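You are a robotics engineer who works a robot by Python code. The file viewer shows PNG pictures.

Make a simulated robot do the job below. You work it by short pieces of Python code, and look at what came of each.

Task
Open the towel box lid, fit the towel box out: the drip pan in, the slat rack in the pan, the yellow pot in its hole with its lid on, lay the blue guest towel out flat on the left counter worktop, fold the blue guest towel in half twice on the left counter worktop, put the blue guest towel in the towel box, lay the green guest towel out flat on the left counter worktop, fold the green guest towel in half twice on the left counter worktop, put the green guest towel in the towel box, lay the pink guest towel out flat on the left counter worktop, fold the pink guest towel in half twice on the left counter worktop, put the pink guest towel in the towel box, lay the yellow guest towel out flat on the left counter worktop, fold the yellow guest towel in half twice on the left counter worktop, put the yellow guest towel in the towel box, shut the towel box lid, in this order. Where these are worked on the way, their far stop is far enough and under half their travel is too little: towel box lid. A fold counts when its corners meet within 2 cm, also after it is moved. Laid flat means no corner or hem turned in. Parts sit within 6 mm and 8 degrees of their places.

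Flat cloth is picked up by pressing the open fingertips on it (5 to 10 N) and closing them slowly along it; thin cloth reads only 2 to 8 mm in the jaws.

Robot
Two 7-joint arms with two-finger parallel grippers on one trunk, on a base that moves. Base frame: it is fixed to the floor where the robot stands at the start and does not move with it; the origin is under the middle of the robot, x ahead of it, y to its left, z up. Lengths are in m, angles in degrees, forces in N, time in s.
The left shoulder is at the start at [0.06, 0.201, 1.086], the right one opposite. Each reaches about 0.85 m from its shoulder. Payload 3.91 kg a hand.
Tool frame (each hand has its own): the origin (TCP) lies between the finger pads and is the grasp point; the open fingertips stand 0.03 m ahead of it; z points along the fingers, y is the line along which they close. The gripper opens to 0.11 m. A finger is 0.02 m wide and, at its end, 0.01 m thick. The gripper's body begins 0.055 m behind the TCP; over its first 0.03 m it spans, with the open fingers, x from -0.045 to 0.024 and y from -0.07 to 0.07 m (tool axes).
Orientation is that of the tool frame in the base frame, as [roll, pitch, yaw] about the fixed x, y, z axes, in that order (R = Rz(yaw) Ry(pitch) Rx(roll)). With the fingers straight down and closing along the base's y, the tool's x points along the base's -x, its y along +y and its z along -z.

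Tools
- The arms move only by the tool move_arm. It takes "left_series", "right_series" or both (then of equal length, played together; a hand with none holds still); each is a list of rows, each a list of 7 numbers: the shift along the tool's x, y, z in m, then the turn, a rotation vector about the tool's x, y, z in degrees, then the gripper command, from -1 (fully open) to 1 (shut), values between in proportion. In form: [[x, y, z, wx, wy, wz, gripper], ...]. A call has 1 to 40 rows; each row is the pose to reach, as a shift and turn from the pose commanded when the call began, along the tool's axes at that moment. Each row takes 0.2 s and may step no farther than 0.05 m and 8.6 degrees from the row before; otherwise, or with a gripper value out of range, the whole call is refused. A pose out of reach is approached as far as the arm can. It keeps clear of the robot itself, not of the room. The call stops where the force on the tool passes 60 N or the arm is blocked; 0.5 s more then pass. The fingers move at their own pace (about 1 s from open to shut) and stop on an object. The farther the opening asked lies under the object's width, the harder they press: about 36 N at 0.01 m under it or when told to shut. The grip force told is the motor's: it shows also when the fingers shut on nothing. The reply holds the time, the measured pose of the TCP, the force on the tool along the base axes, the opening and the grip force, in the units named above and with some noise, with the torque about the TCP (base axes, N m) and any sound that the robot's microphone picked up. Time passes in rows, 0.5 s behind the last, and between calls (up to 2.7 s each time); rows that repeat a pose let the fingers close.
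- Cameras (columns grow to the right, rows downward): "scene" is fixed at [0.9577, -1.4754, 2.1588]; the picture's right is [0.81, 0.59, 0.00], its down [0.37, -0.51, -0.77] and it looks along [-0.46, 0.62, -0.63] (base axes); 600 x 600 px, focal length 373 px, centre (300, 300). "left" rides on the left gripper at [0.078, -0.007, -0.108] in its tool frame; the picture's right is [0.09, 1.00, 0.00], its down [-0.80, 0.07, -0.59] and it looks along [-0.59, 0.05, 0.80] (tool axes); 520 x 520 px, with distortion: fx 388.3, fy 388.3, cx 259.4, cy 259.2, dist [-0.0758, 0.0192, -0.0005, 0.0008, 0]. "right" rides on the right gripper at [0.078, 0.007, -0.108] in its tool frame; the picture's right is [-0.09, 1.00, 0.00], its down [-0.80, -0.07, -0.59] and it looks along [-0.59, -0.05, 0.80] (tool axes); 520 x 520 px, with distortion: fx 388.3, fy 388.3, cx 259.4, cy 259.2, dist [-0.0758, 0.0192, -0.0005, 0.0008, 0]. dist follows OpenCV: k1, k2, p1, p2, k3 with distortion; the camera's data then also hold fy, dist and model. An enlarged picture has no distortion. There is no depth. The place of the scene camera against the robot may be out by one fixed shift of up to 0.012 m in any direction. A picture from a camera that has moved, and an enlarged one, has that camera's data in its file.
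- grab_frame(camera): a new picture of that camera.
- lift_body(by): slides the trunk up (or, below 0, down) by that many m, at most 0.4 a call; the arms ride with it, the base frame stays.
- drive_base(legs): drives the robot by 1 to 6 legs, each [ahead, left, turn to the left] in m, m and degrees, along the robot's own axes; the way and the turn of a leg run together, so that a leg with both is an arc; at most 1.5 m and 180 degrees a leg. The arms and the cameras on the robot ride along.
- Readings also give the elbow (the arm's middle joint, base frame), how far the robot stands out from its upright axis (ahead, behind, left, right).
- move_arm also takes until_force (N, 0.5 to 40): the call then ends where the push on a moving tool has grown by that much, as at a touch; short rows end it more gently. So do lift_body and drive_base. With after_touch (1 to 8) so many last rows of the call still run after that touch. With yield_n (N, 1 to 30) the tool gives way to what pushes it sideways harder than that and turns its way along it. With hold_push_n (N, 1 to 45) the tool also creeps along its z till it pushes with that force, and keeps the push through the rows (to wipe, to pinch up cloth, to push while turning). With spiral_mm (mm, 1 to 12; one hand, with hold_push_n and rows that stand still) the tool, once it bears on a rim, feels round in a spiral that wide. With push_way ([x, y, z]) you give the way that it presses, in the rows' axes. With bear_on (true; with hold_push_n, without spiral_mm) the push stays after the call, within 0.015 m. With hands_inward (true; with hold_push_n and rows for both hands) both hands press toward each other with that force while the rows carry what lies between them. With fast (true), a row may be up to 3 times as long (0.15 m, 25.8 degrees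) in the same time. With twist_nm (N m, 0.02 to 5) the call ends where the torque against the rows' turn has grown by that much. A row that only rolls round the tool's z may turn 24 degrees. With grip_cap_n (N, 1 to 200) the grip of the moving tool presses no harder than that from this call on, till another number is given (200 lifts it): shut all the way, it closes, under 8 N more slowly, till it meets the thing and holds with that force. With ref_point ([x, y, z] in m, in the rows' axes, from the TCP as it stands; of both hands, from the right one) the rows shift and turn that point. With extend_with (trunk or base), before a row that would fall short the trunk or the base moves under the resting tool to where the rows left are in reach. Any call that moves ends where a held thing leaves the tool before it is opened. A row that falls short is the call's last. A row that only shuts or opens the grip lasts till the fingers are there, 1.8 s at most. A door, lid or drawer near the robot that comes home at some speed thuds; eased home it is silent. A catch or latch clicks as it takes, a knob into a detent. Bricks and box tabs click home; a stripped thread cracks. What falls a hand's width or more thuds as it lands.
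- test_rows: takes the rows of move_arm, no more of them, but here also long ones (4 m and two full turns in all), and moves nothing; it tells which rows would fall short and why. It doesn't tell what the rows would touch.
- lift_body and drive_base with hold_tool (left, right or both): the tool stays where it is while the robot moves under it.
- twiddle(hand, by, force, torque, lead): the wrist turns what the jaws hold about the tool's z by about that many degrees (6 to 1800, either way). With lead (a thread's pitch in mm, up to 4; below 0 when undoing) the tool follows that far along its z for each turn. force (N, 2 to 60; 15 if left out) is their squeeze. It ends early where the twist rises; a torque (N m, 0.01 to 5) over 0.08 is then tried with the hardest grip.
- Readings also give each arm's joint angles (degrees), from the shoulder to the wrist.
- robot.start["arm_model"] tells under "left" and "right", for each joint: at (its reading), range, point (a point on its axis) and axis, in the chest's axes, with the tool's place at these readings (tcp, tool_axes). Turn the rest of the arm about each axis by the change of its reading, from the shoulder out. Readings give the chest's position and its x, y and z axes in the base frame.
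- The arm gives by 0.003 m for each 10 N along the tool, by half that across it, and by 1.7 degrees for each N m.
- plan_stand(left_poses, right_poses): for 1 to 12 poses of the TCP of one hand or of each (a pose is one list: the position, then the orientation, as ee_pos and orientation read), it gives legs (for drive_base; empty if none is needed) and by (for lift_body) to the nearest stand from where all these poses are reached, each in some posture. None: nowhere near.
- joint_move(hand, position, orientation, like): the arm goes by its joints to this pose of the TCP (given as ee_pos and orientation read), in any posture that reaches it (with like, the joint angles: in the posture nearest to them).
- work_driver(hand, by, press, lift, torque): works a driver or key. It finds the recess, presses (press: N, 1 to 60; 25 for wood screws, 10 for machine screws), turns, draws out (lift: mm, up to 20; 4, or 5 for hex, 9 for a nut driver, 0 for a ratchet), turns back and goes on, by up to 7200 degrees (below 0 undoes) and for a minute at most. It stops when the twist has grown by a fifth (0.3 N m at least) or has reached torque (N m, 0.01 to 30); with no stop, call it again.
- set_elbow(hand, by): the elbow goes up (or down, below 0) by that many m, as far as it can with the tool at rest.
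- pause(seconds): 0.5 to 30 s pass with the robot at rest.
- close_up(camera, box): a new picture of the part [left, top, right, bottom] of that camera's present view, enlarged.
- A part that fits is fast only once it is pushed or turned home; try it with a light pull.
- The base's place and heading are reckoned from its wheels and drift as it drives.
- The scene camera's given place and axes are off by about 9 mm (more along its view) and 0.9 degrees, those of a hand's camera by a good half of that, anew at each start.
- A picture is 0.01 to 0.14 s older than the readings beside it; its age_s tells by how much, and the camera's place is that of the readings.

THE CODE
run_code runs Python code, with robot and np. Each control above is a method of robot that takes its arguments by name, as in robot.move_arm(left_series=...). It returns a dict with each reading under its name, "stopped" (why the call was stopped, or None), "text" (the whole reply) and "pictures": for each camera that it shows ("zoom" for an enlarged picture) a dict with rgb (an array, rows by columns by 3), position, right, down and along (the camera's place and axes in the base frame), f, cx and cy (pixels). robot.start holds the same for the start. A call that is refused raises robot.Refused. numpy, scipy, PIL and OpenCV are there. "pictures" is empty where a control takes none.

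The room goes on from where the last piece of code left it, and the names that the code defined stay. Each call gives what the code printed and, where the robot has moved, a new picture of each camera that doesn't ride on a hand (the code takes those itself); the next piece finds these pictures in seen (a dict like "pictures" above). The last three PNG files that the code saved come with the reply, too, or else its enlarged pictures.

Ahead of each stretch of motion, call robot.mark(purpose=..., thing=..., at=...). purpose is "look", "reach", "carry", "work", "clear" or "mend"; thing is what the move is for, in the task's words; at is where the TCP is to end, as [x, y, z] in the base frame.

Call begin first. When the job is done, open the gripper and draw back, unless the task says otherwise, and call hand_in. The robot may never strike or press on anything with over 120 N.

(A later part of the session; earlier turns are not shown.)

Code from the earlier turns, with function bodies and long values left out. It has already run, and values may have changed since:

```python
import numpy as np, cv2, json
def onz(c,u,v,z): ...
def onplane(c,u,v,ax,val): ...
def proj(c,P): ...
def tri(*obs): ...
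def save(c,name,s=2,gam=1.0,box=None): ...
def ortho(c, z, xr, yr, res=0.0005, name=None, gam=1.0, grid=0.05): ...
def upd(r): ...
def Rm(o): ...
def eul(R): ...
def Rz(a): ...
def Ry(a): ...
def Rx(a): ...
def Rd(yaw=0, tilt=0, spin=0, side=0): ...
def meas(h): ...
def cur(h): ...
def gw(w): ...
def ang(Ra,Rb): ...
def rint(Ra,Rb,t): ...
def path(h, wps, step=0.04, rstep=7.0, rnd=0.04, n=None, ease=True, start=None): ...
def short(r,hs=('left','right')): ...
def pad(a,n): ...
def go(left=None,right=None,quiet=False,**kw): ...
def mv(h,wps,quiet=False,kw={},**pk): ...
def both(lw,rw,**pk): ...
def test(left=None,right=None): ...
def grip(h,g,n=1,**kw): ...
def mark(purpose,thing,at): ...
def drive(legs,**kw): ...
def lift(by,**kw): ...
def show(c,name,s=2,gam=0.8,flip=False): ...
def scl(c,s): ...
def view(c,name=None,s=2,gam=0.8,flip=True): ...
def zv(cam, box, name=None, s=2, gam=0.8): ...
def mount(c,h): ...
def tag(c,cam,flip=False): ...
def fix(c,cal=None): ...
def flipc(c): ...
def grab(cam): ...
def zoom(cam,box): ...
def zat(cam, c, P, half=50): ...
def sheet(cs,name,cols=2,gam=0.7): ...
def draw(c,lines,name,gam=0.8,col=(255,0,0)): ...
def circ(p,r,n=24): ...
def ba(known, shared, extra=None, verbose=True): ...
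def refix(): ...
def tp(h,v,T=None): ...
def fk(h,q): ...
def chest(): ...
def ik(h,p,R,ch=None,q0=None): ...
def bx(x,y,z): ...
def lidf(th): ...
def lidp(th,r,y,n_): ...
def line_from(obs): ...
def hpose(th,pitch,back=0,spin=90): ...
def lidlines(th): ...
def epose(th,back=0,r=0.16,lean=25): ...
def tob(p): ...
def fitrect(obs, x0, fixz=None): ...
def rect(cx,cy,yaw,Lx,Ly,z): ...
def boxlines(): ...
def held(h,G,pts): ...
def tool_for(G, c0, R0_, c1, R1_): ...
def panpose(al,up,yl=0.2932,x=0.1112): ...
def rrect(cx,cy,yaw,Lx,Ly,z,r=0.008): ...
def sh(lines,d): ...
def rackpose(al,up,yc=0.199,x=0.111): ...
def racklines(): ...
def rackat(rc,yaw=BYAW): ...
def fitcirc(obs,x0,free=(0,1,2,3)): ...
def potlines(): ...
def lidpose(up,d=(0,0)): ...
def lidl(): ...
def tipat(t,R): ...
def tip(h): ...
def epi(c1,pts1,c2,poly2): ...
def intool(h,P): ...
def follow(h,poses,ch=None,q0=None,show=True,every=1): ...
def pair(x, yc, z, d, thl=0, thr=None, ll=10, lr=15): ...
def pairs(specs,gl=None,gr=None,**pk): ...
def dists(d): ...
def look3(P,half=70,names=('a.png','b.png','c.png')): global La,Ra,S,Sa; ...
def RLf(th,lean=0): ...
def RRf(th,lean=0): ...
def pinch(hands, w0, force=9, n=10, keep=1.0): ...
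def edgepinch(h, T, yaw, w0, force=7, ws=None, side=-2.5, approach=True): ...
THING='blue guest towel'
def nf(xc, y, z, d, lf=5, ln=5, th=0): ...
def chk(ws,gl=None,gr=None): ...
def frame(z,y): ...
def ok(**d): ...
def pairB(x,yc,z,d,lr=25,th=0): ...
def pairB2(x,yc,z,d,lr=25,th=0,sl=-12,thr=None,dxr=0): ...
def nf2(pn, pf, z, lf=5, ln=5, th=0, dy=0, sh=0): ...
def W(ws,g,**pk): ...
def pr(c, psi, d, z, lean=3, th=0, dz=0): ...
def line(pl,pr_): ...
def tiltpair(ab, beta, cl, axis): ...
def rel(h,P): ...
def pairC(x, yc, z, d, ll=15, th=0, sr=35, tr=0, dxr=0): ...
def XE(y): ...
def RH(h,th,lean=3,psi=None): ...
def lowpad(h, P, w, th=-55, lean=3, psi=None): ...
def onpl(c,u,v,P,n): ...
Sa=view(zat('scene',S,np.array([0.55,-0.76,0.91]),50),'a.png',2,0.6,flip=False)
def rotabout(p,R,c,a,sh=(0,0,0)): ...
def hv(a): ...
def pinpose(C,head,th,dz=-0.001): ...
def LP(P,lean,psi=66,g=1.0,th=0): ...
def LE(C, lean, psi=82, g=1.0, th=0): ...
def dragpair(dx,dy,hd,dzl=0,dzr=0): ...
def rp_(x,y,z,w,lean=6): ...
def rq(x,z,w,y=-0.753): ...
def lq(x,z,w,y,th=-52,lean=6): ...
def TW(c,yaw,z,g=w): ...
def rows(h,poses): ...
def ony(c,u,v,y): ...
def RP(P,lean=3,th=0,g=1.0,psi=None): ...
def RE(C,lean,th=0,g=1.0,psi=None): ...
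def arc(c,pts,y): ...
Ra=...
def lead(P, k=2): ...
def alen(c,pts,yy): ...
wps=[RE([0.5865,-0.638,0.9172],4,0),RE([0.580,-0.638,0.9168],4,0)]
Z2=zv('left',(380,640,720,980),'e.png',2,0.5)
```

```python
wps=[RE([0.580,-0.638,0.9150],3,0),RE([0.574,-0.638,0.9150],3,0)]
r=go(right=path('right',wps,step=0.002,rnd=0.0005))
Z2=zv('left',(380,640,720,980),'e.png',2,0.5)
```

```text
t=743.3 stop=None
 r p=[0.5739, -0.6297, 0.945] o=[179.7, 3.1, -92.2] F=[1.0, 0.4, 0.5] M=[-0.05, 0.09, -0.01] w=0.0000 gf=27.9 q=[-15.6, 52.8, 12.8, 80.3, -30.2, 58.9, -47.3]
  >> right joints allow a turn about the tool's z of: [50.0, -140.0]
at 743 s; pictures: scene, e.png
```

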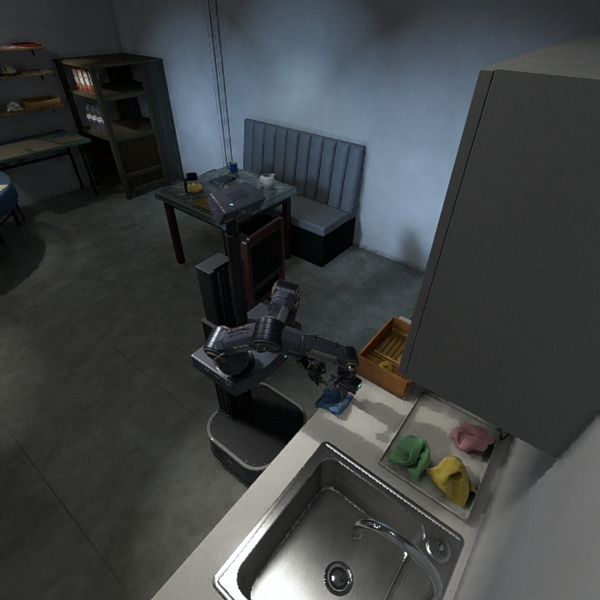

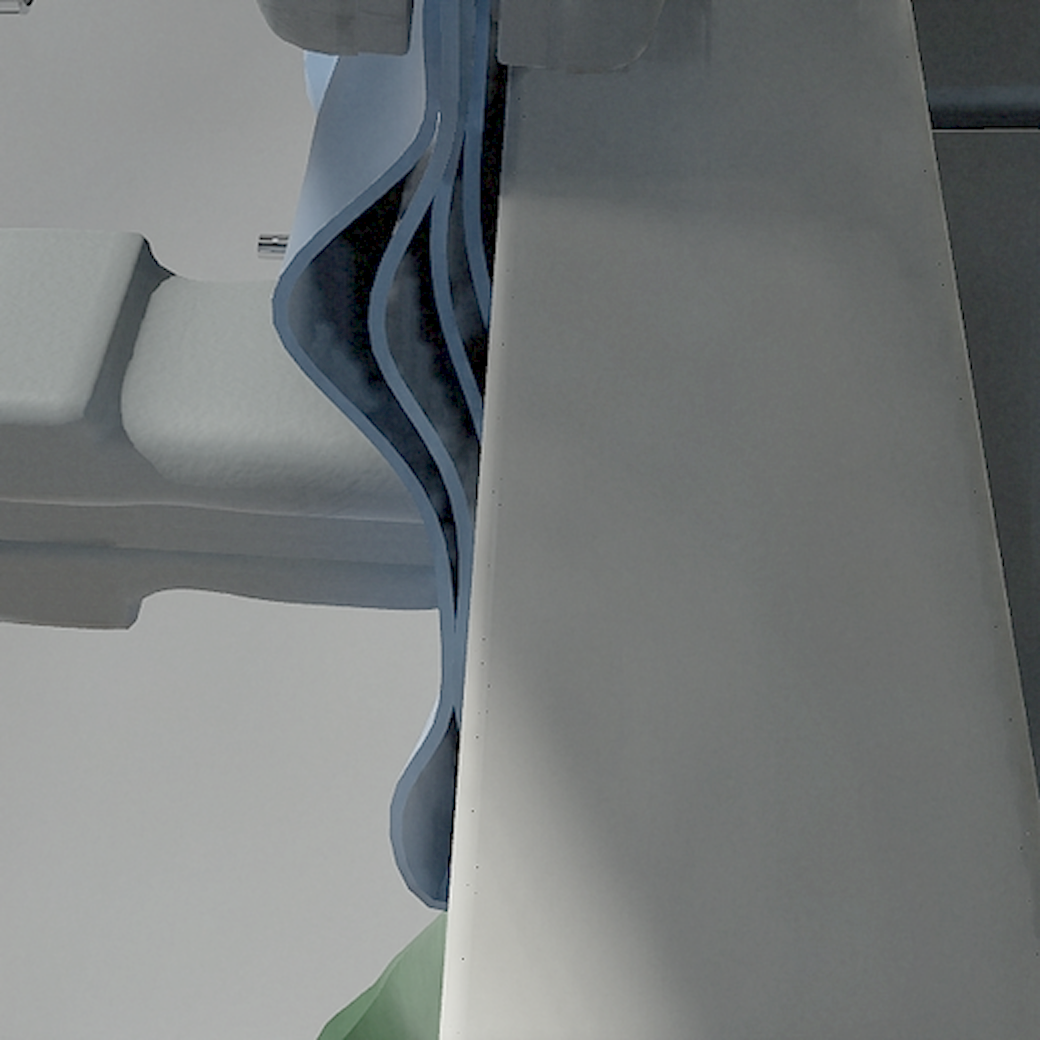

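```python
wps=[RE([0.574,-0.638,0.9154],3,0),RE([0.5695,-0.638,0.9154],3,0),RE([0.5695,-0.638,0.9130],3,0)]
r=go(right=path('right',wps,step=0.002,rnd=0.0003))
Z2=zv('left',(380,640,720,980),'e.png',2,0.5)
p0,R0=cur('left')
r=go(left=[(p0,R0,gw(0.012))],quiet=True)
P=path('left',[lq(0.5155,0.9085,0.032,-0.620,-96,24)],step=0.003,rnd=0)
r=go(left=pad(lead(P,1),len(P)+1))
Z1=zv('left',(400,460,760,820),'d.png',2,0.5)
```

```text
t=744.7 stop=None
 r p=[0.5694, -0.6297, 0.944] o=[179.7, 3.1, -92.2] F=[0.9, 0.2, 0.8] M=[0.0, 0.08, 0.0] w=0.0000 gf=27.5 q=[-15.7, 52.4, 12.7, 81.5, -30.3, 58.3, -46.9]
  >> right joints allow a turn about the tool's z of: [50.0, -140.0]
t=746.9 stop=None
 l p=[0.4875, -0.607, 0.921] o=[84.6, -2.5, 63.8] F=[-0.2, 0.6, 0.2] M=[0.05, 0.02, -0.06] w=0.0306 gf=0.1 q=[-63.7, 98.8, -38.4, 129.4, -146.7, 103.5, 127.4]
  >> left joints allow a turn about the tool's z of: [0.0, -70.0]
at 747 s; pictures: scene, e.png, d.png
```

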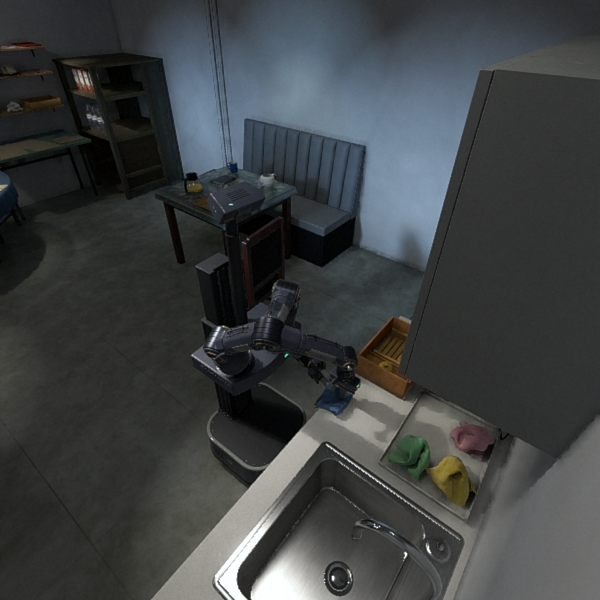

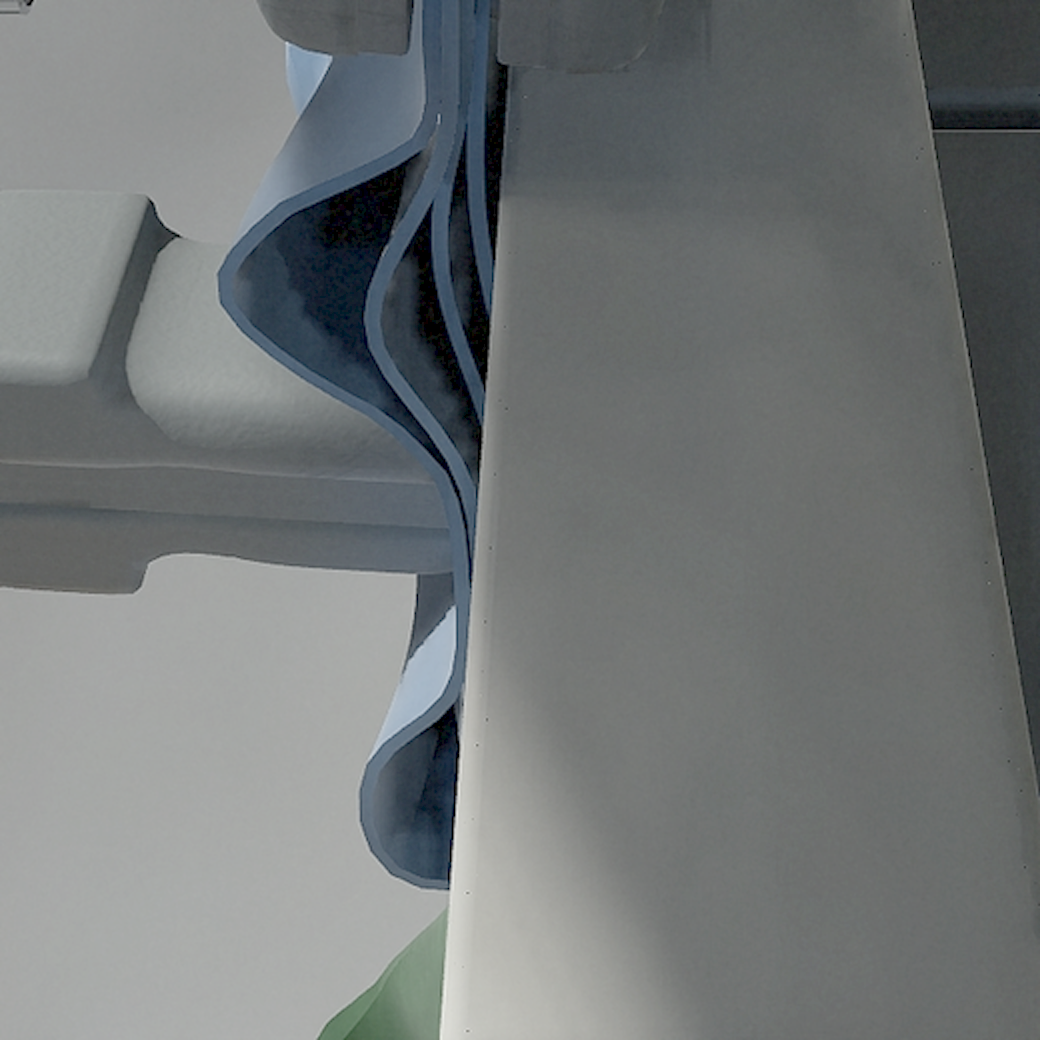

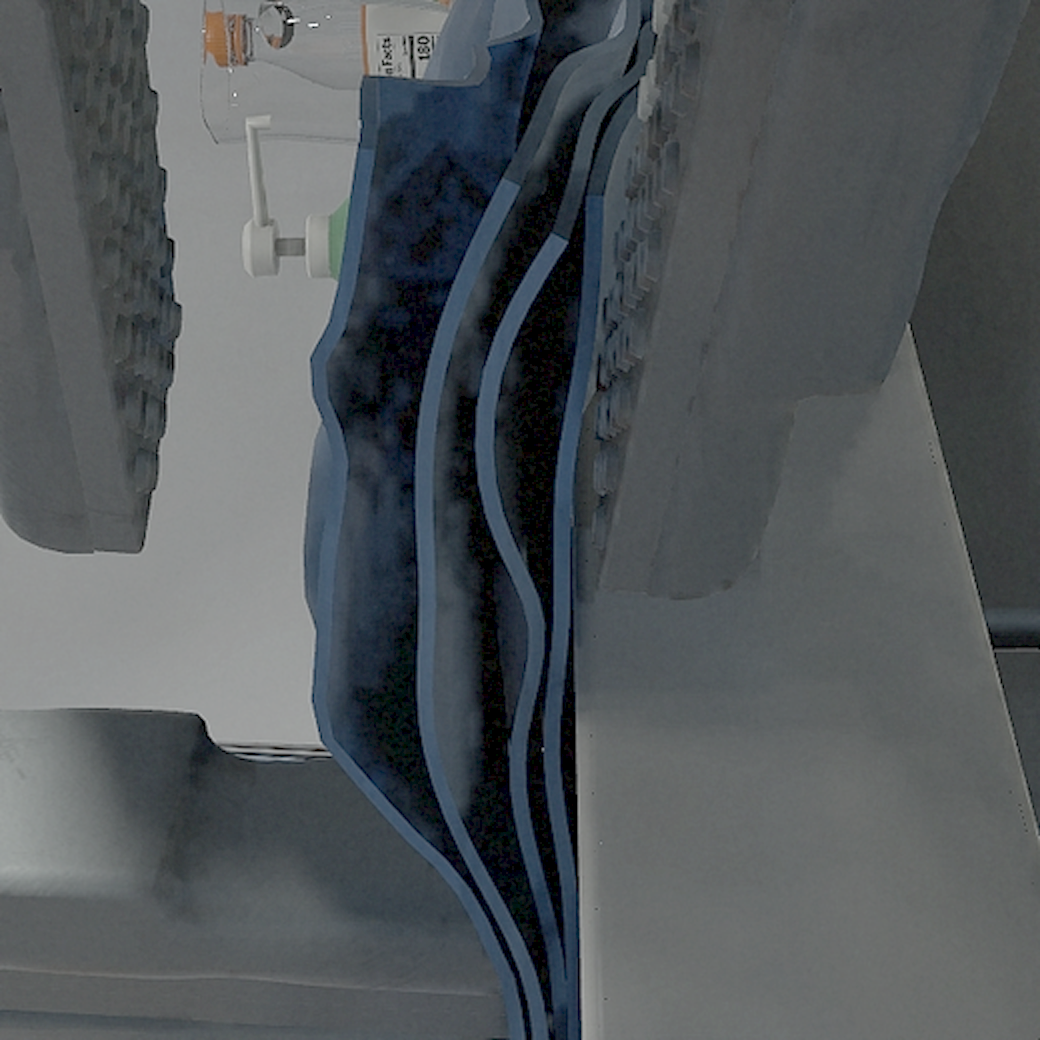

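```python
mark('reach',THING,[0.487,-0.612,0.914])
P=path('left',[lq(0.517,0.908,0.034,-0.6185,-88,11)],step=0.003,rstep=4,rnd=0)
P+=lead(path('left',[lq(0.517,0.9095,0.012,-0.6185,-88,11)],step=0.003,rnd=0,start=P[-1]),1)
rr=test(left=P)
if 'every row' in rr['text']:
    r=go(left=pad(P,len(P)+1),quiet=True)
    Z0=zv('left',(400,440,720,760),'e.png',2,0.5)
    p,R,g=lq(0.517,0.9105,0.0047,-0.6185,-88,11)
    r=go(left=[(p,R,1.0)]*3)
    look3([0.54,-0.66,0.91],70)
    Z1=zv('left',(400,440,720,760),'d.png',2,0.5); save(Z0,'e.png',1,0.5)
```

```text
every row is in reach
t=750.1 stop=None
 l p=[0.4876, -0.6117, 0.914] o=[92.0, 0.3, 76.9] F=[-0.1, 0.5, 0.5] M=[0.02, 0.07, -0.06] w=0.0047 gf=11.5 q=[-66.1, 88.4, -29.6, 129.4, -138.4, 87.5, 117.0]
  >> left joints allow a turn about the tool's z of: [0.0, -90.0]
at 750 s; pictures: scene, c.png, d.png, e.png
```

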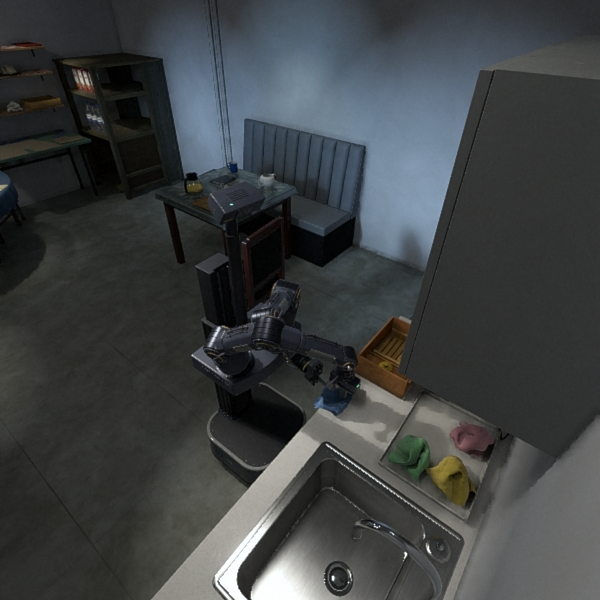

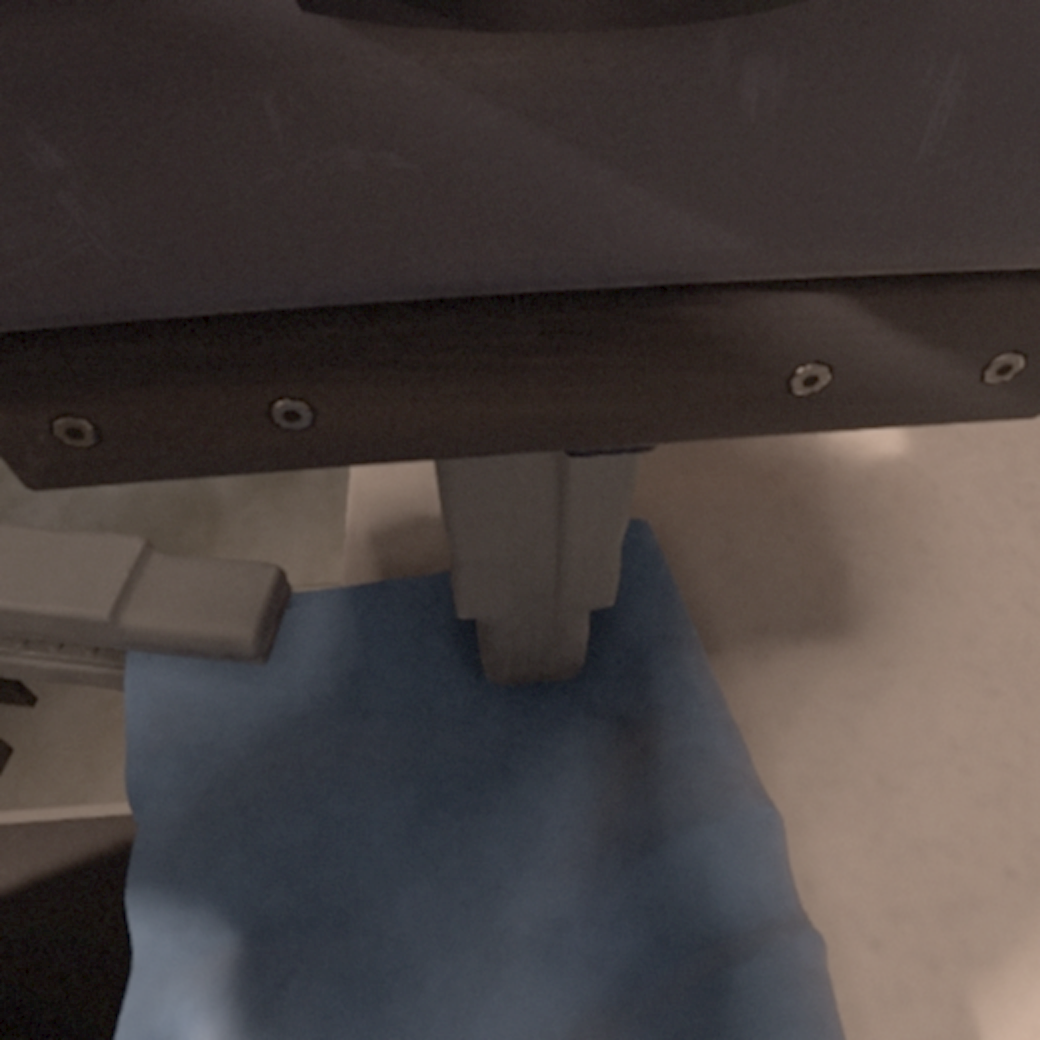

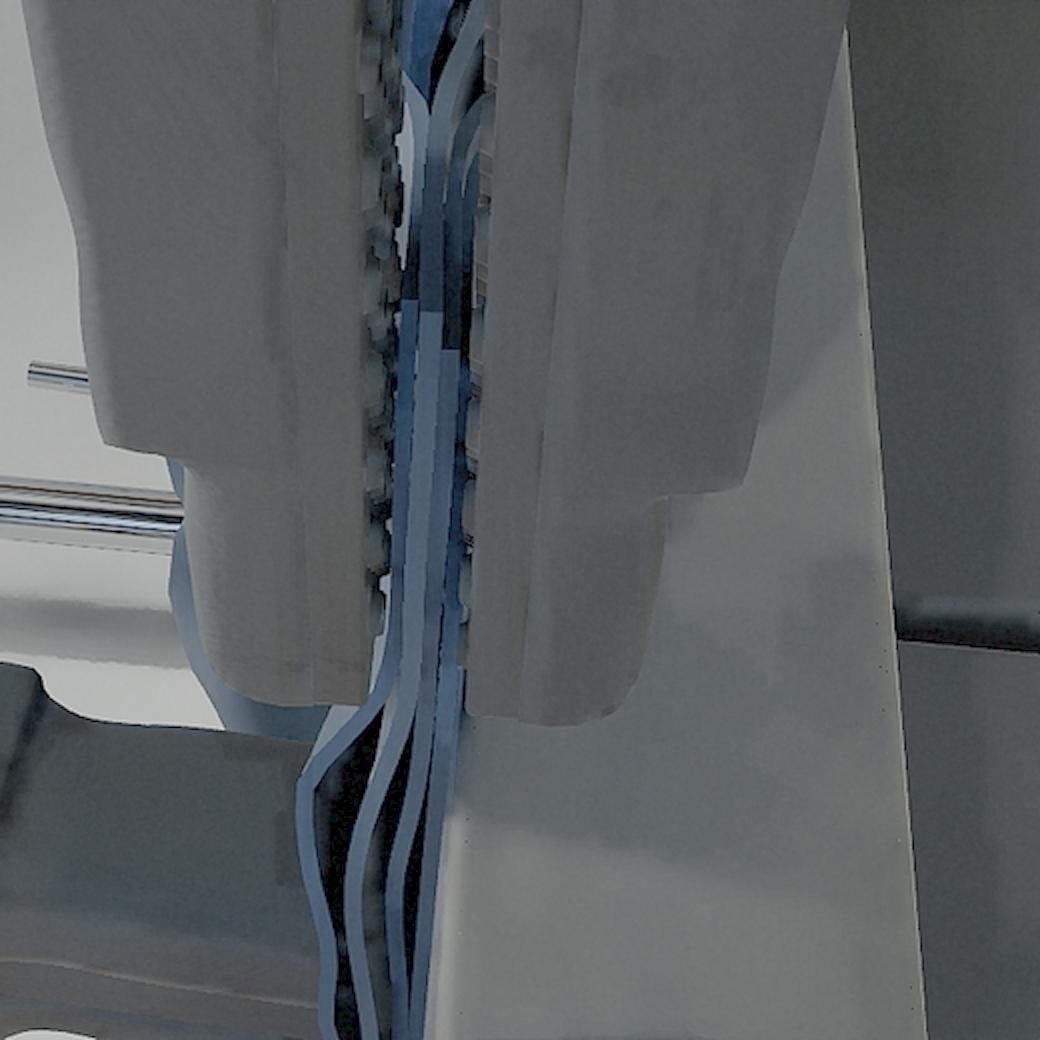

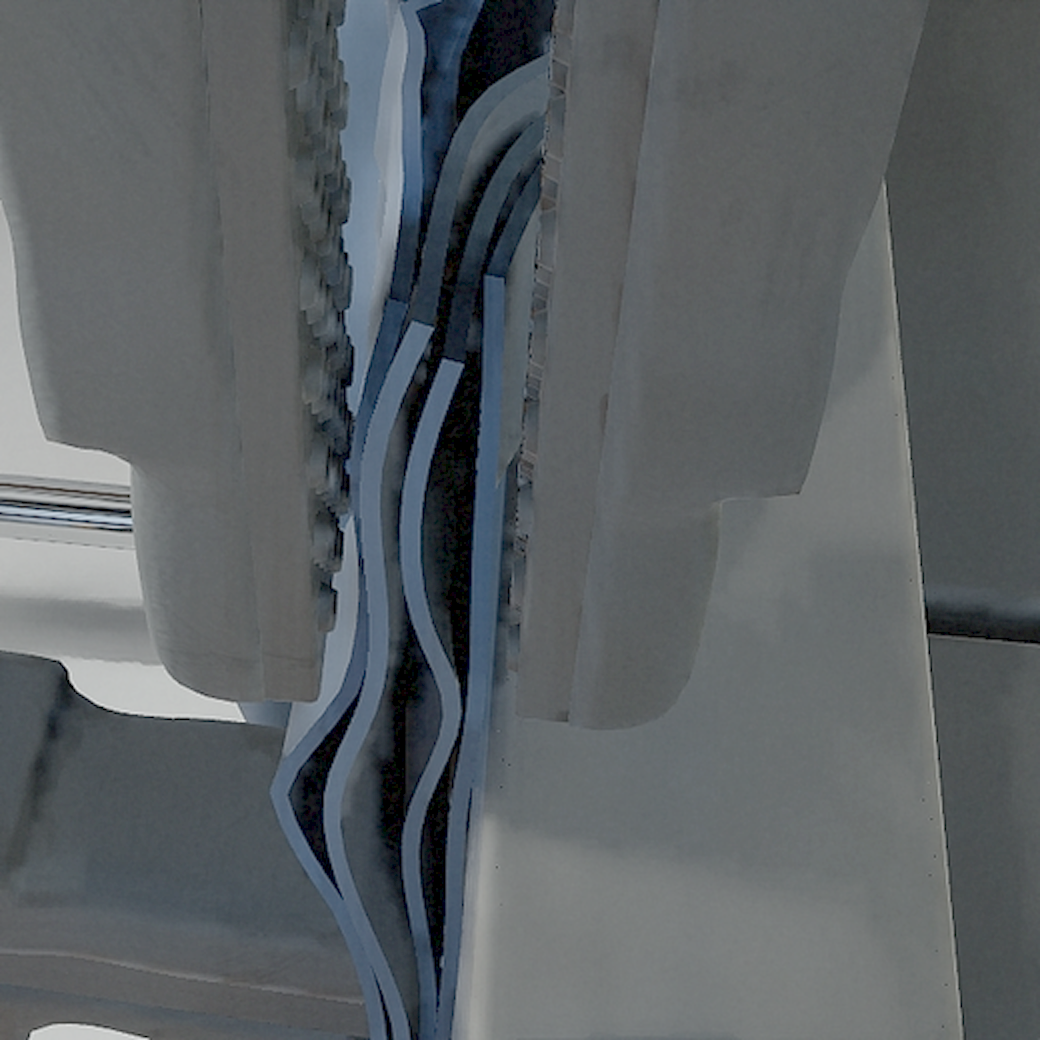

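```python
mark('work',THING,[0.603,-0.63,0.945])
wps=[RE([0.571,-0.638,0.9165],3,0),RE([0.588,-0.638,0.9172],3,0),RE([0.598,-0.638,0.9178],3,0),RE([0.599,-0.638,0.9135],3,0)]
r=go(right=path('right',wps,step=0.005,rnd=0.001))
r=upd(robot.pause(seconds=3)); short(r,('right',))
look3([0.56,-0.66,0.91],60)
```

```text
t=752.2 stop=None
 r p=[0.5987, -0.6295, 0.9445] o=[179.6, 3.1, -92.2] F=[-1.0, 0.7, 2.1] M=[-0.04, 0.13, -0.01] w=0.0000 gf=28.8 q=[-15.1, 56.0, 12.8, 73.6, -29.9, 62.0, -49.9]
  >> right joints allow a turn about the tool's z of: [0.0, -140.0]
t=755.2 stop=None
 r p=[0.5988, -0.6295, 0.9445] o=[179.6, 3.1, -92.2] F=[-1.1, 0.6, 2.0] M=[-0.03, 0.12, -0.01] w=0.0000 gf=28.4 q=[-15.0, 56.0, 12.8, 73.6, -29.9, 62.0, -50.0]
at 755 s; pictures: scene, a.png, b.png, c.png
```

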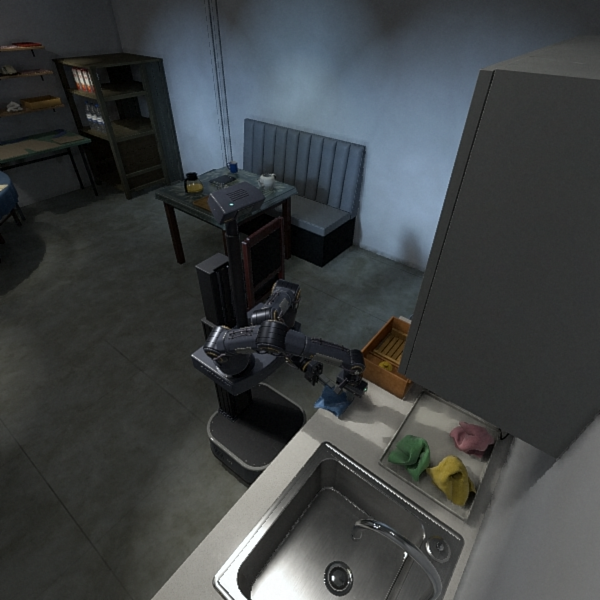

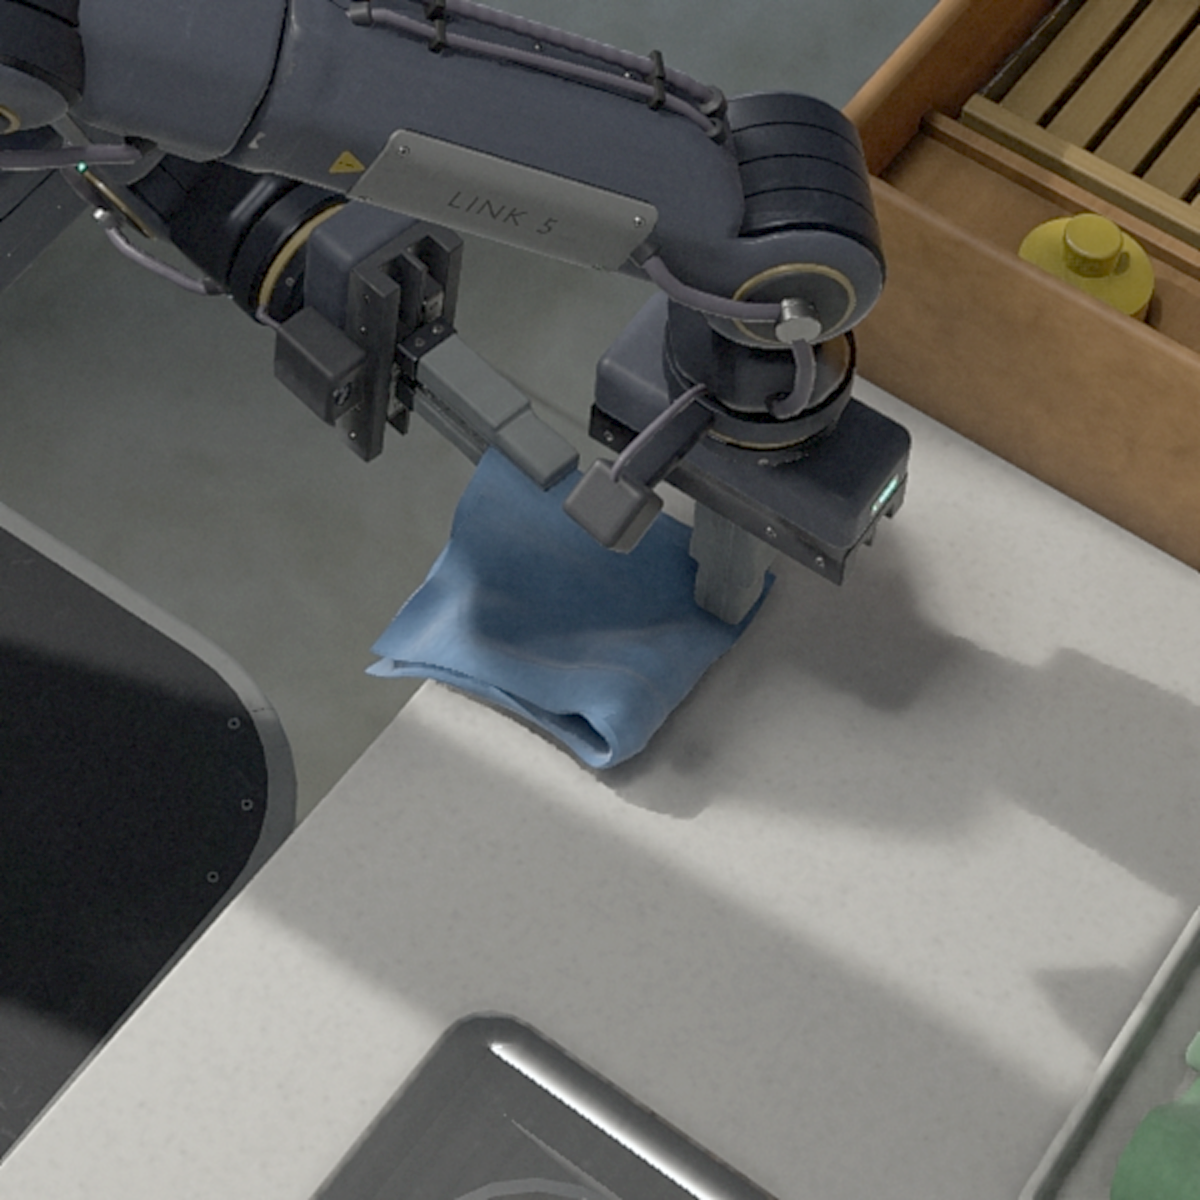

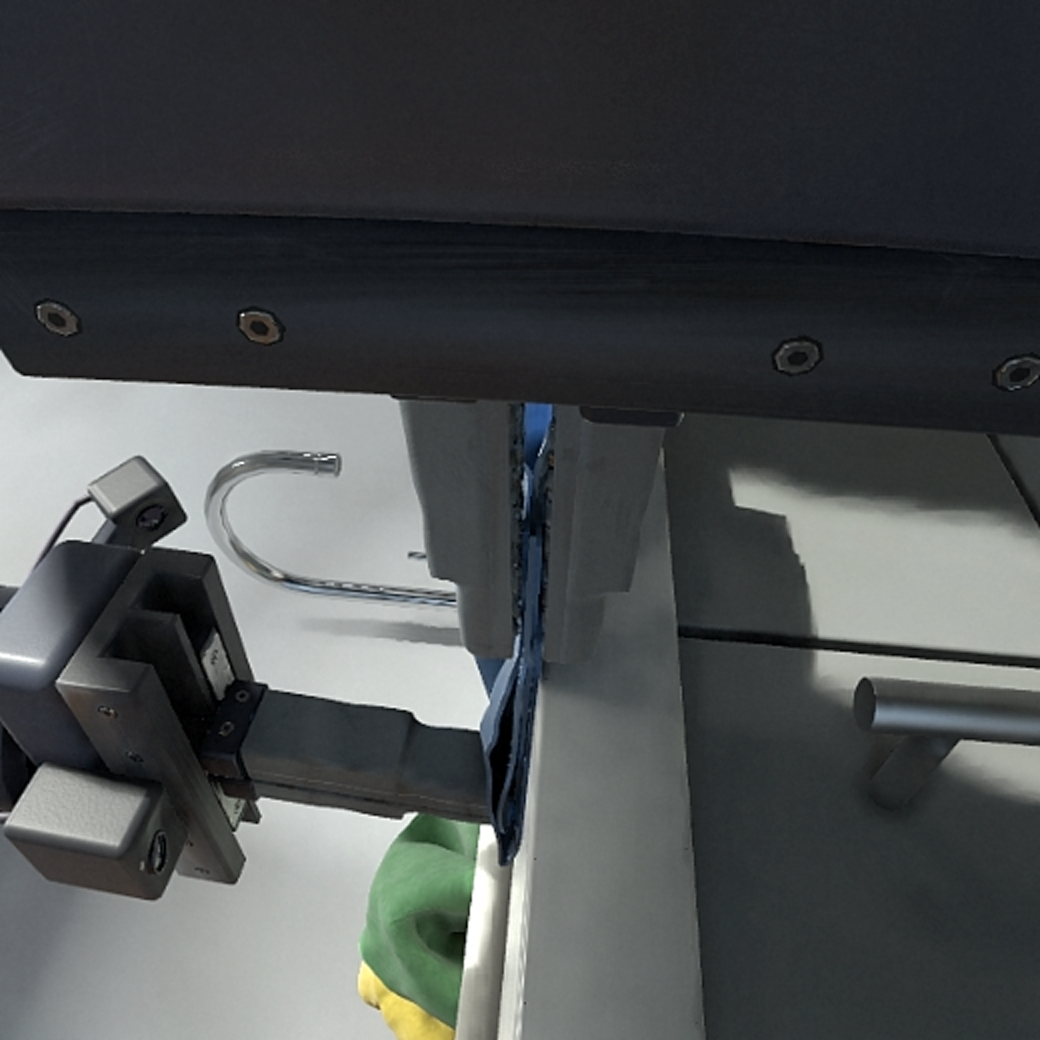

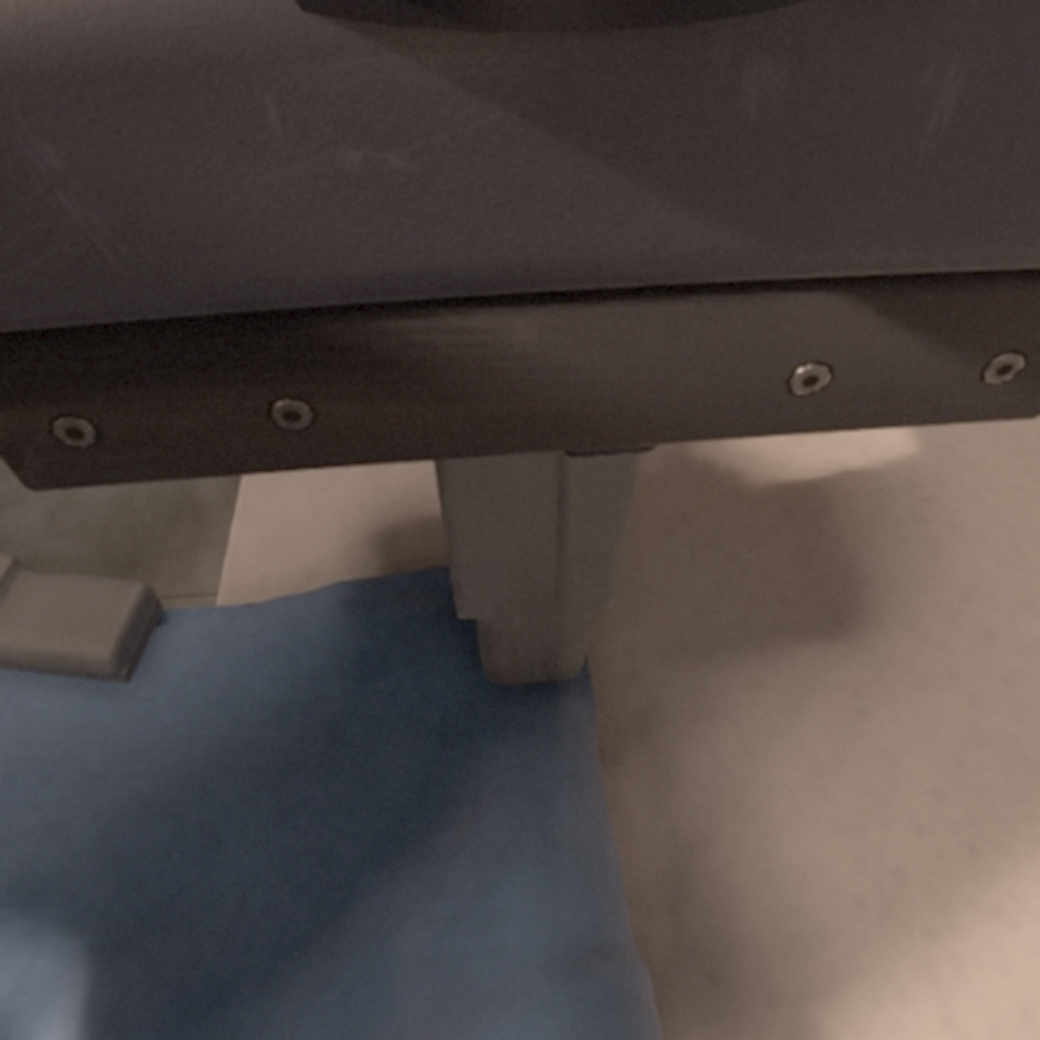

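```python
print(onz(Sa,607,765,0.911),onz(Sa,367,671,0.908),onz(Sa,371,652,0.916),onz(Sa,490,448,0.913))
wps=[RE([0.598,-0.642,0.935],3,0),RE([0.592,-0.70,0.94],3,0),RE([0.586,-0.718,0.930],3,0),RE([0.592,-0.718,0.9145],3,0)]
r=go(right=path('right',wps,step=0.015,rnd=0.01))
r=upd(robot.pause(seconds=3)); short(r,('right',))
look3([0.56,-0.66,0.91],60)
```

```text
[ 0.6034 -0.7225  0.911 ] [ 0.5054 -0.7407  0.908 ] [ 0.5047 -0.7373  0.916 ] [ 0.4873 -0.6257  0.913 ]
t=757.6 stop=None
 r p=[0.5926, -0.71, 0.9454] o=[179.7, 3.2, -92.2] F=[-0.4, -0.1, 1.4] M=[0.0, 0.01, -0.03] w=0.0000 gf=28.4 q=[-6.8, 49.1, 12.2, 81.2, -30.1, 59.0, -56.7]
  >> right joints allow a turn about the tool's z of: [90.0, -130.0]
t=760.6 stop=None
 r p=[0.5919, -0.71, 0.9445] o=[179.7, 3.1, -92.2] F=[-0.1, 0.5, 1.1] M=[-0.08, 0.04, -0.02] w=0.0000 gf=27.9 q=[-6.8, 49.1, 12.2, 81.4, -30.1, 58.9, -56.7]
at 761 s; pictures: scene, a.png, b.png, c.png
```

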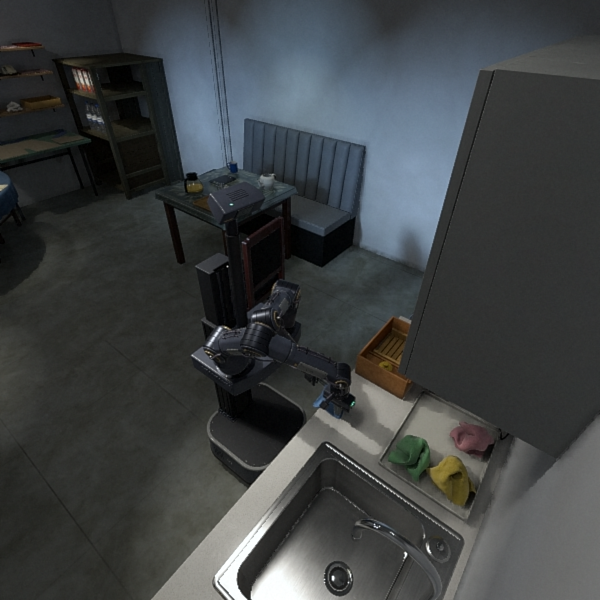

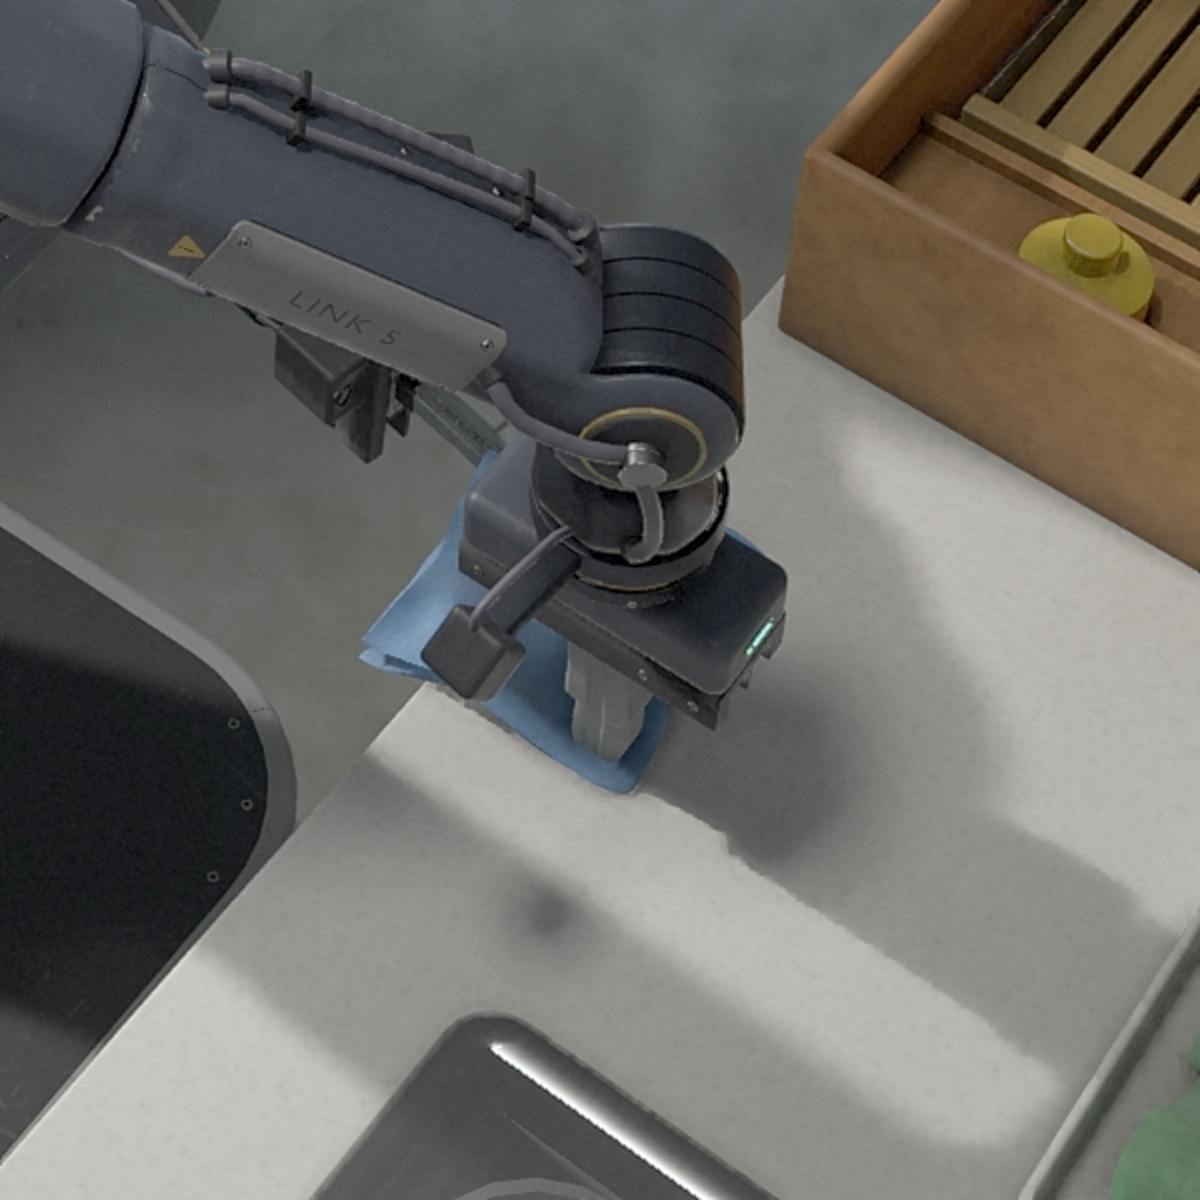

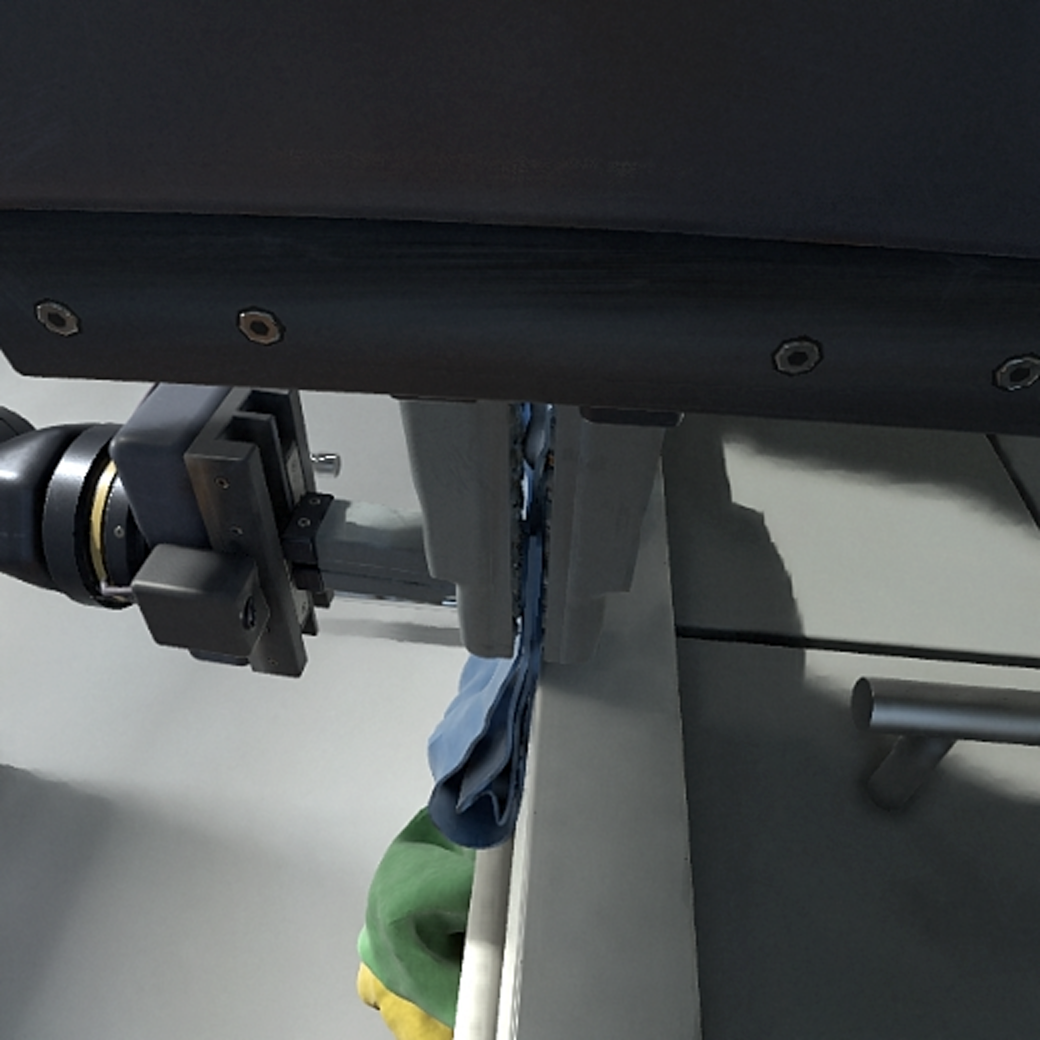

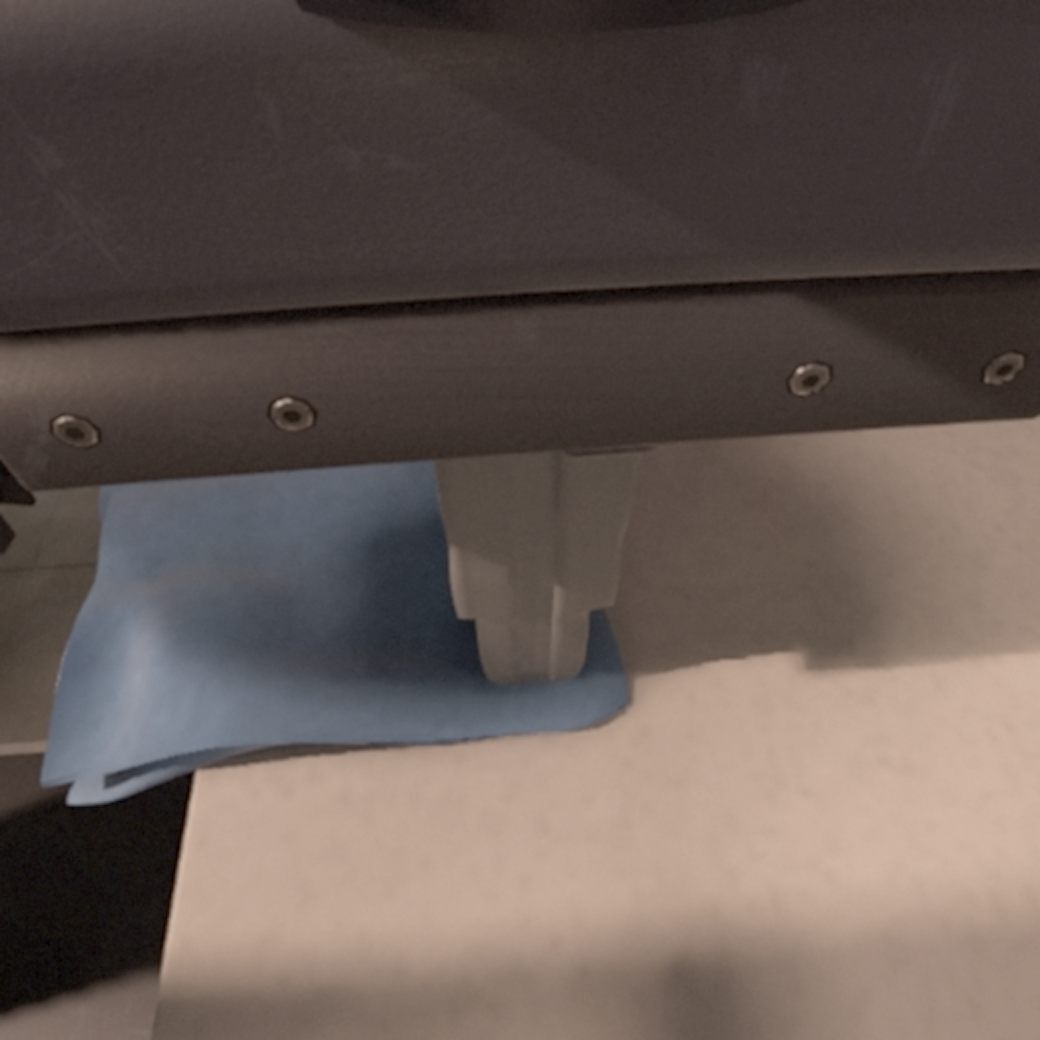

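```python
mark('carry',THING,[0.605,-0.662,0.945])
wps=[RE([0.590,-0.716,0.935],3,0),RE([0.562,-0.68,0.942],3,0),RE([0.557,-0.672,0.925],3,0),RE([0.558,-0.672,0.9130],3,0)]
r=go(right=path('right',wps,step=0.015,rnd=0.008))
p0,R0=cur('left')
r=go(left=[(p0,R0,gw(0.012))],quiet=True)
P=path('left',[lq(0.517,0.9065,0.036,-0.6185,-88,11)],step=0.004,rnd=0)
r=go(left=pad(lead(P,1),len(P)+1),quiet=True)
wps=[RE([0.604,-0.672,0.9130],3,0)]
r=go(right=path('right',wps,step=0.008))
mark('clear',THING,[0.604,-0.662,0.985])
r=go(right=path('right',[RE([0.604,-0.672,0.955],3,0)],step=0.015))
look3([0.58,-0.66,0.91],60)
Z1=zv('left',(400,560,720,880),'d.png',2,0.5); save(Sa,'a.png',1,0.6)
```

```text
t=762.5 stop=None
 r p=[0.5578, -0.6634, 0.9432] o=[179.7, 3.1, -92.2] F=[-0.1, 0.1, 1.2] M=[-0.07, 0.03, -0.01] w=0.0000 gf=28.0 q=[-12.5, 48.4, 12.2, 87.2, -30.4, 55.9, -48.9]
  >> right joints allow a turn about the tool's z of: [60.0, -140.0]
t=766.9 stop=None
 r p=[0.6035, -0.6637, 0.943] o=[179.6, 3.1, -92.2] F=[-0.3, 0.2, 1.3] M=[-0.06, 0.06, -0.01] w=0.0000 gf=28.1 q=[-11.6, 54.0, 12.4, 75.3, -29.9, 61.2, -53.3]
  >> right joints allow a turn about the tool's z of: [60.0, -130.0]
t=768.4 stop=None
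 r p=[0.6039, -0.664, 0.9849] o=[179.7, 3.1, -92.2] F=[0.4, 0.6, -0.5] M=[-0.08, 0.07, -0.01] w=0.0000 gf=28.1 q=[-12.7, 50.7, 13.4, 73.4, -28.5, 66.5, -54.1]
  >> right joints allow a turn about the tool's z of: [70.0, -130.0]
at 768 s; pictures: scene, c.png, d.png, a.png
```

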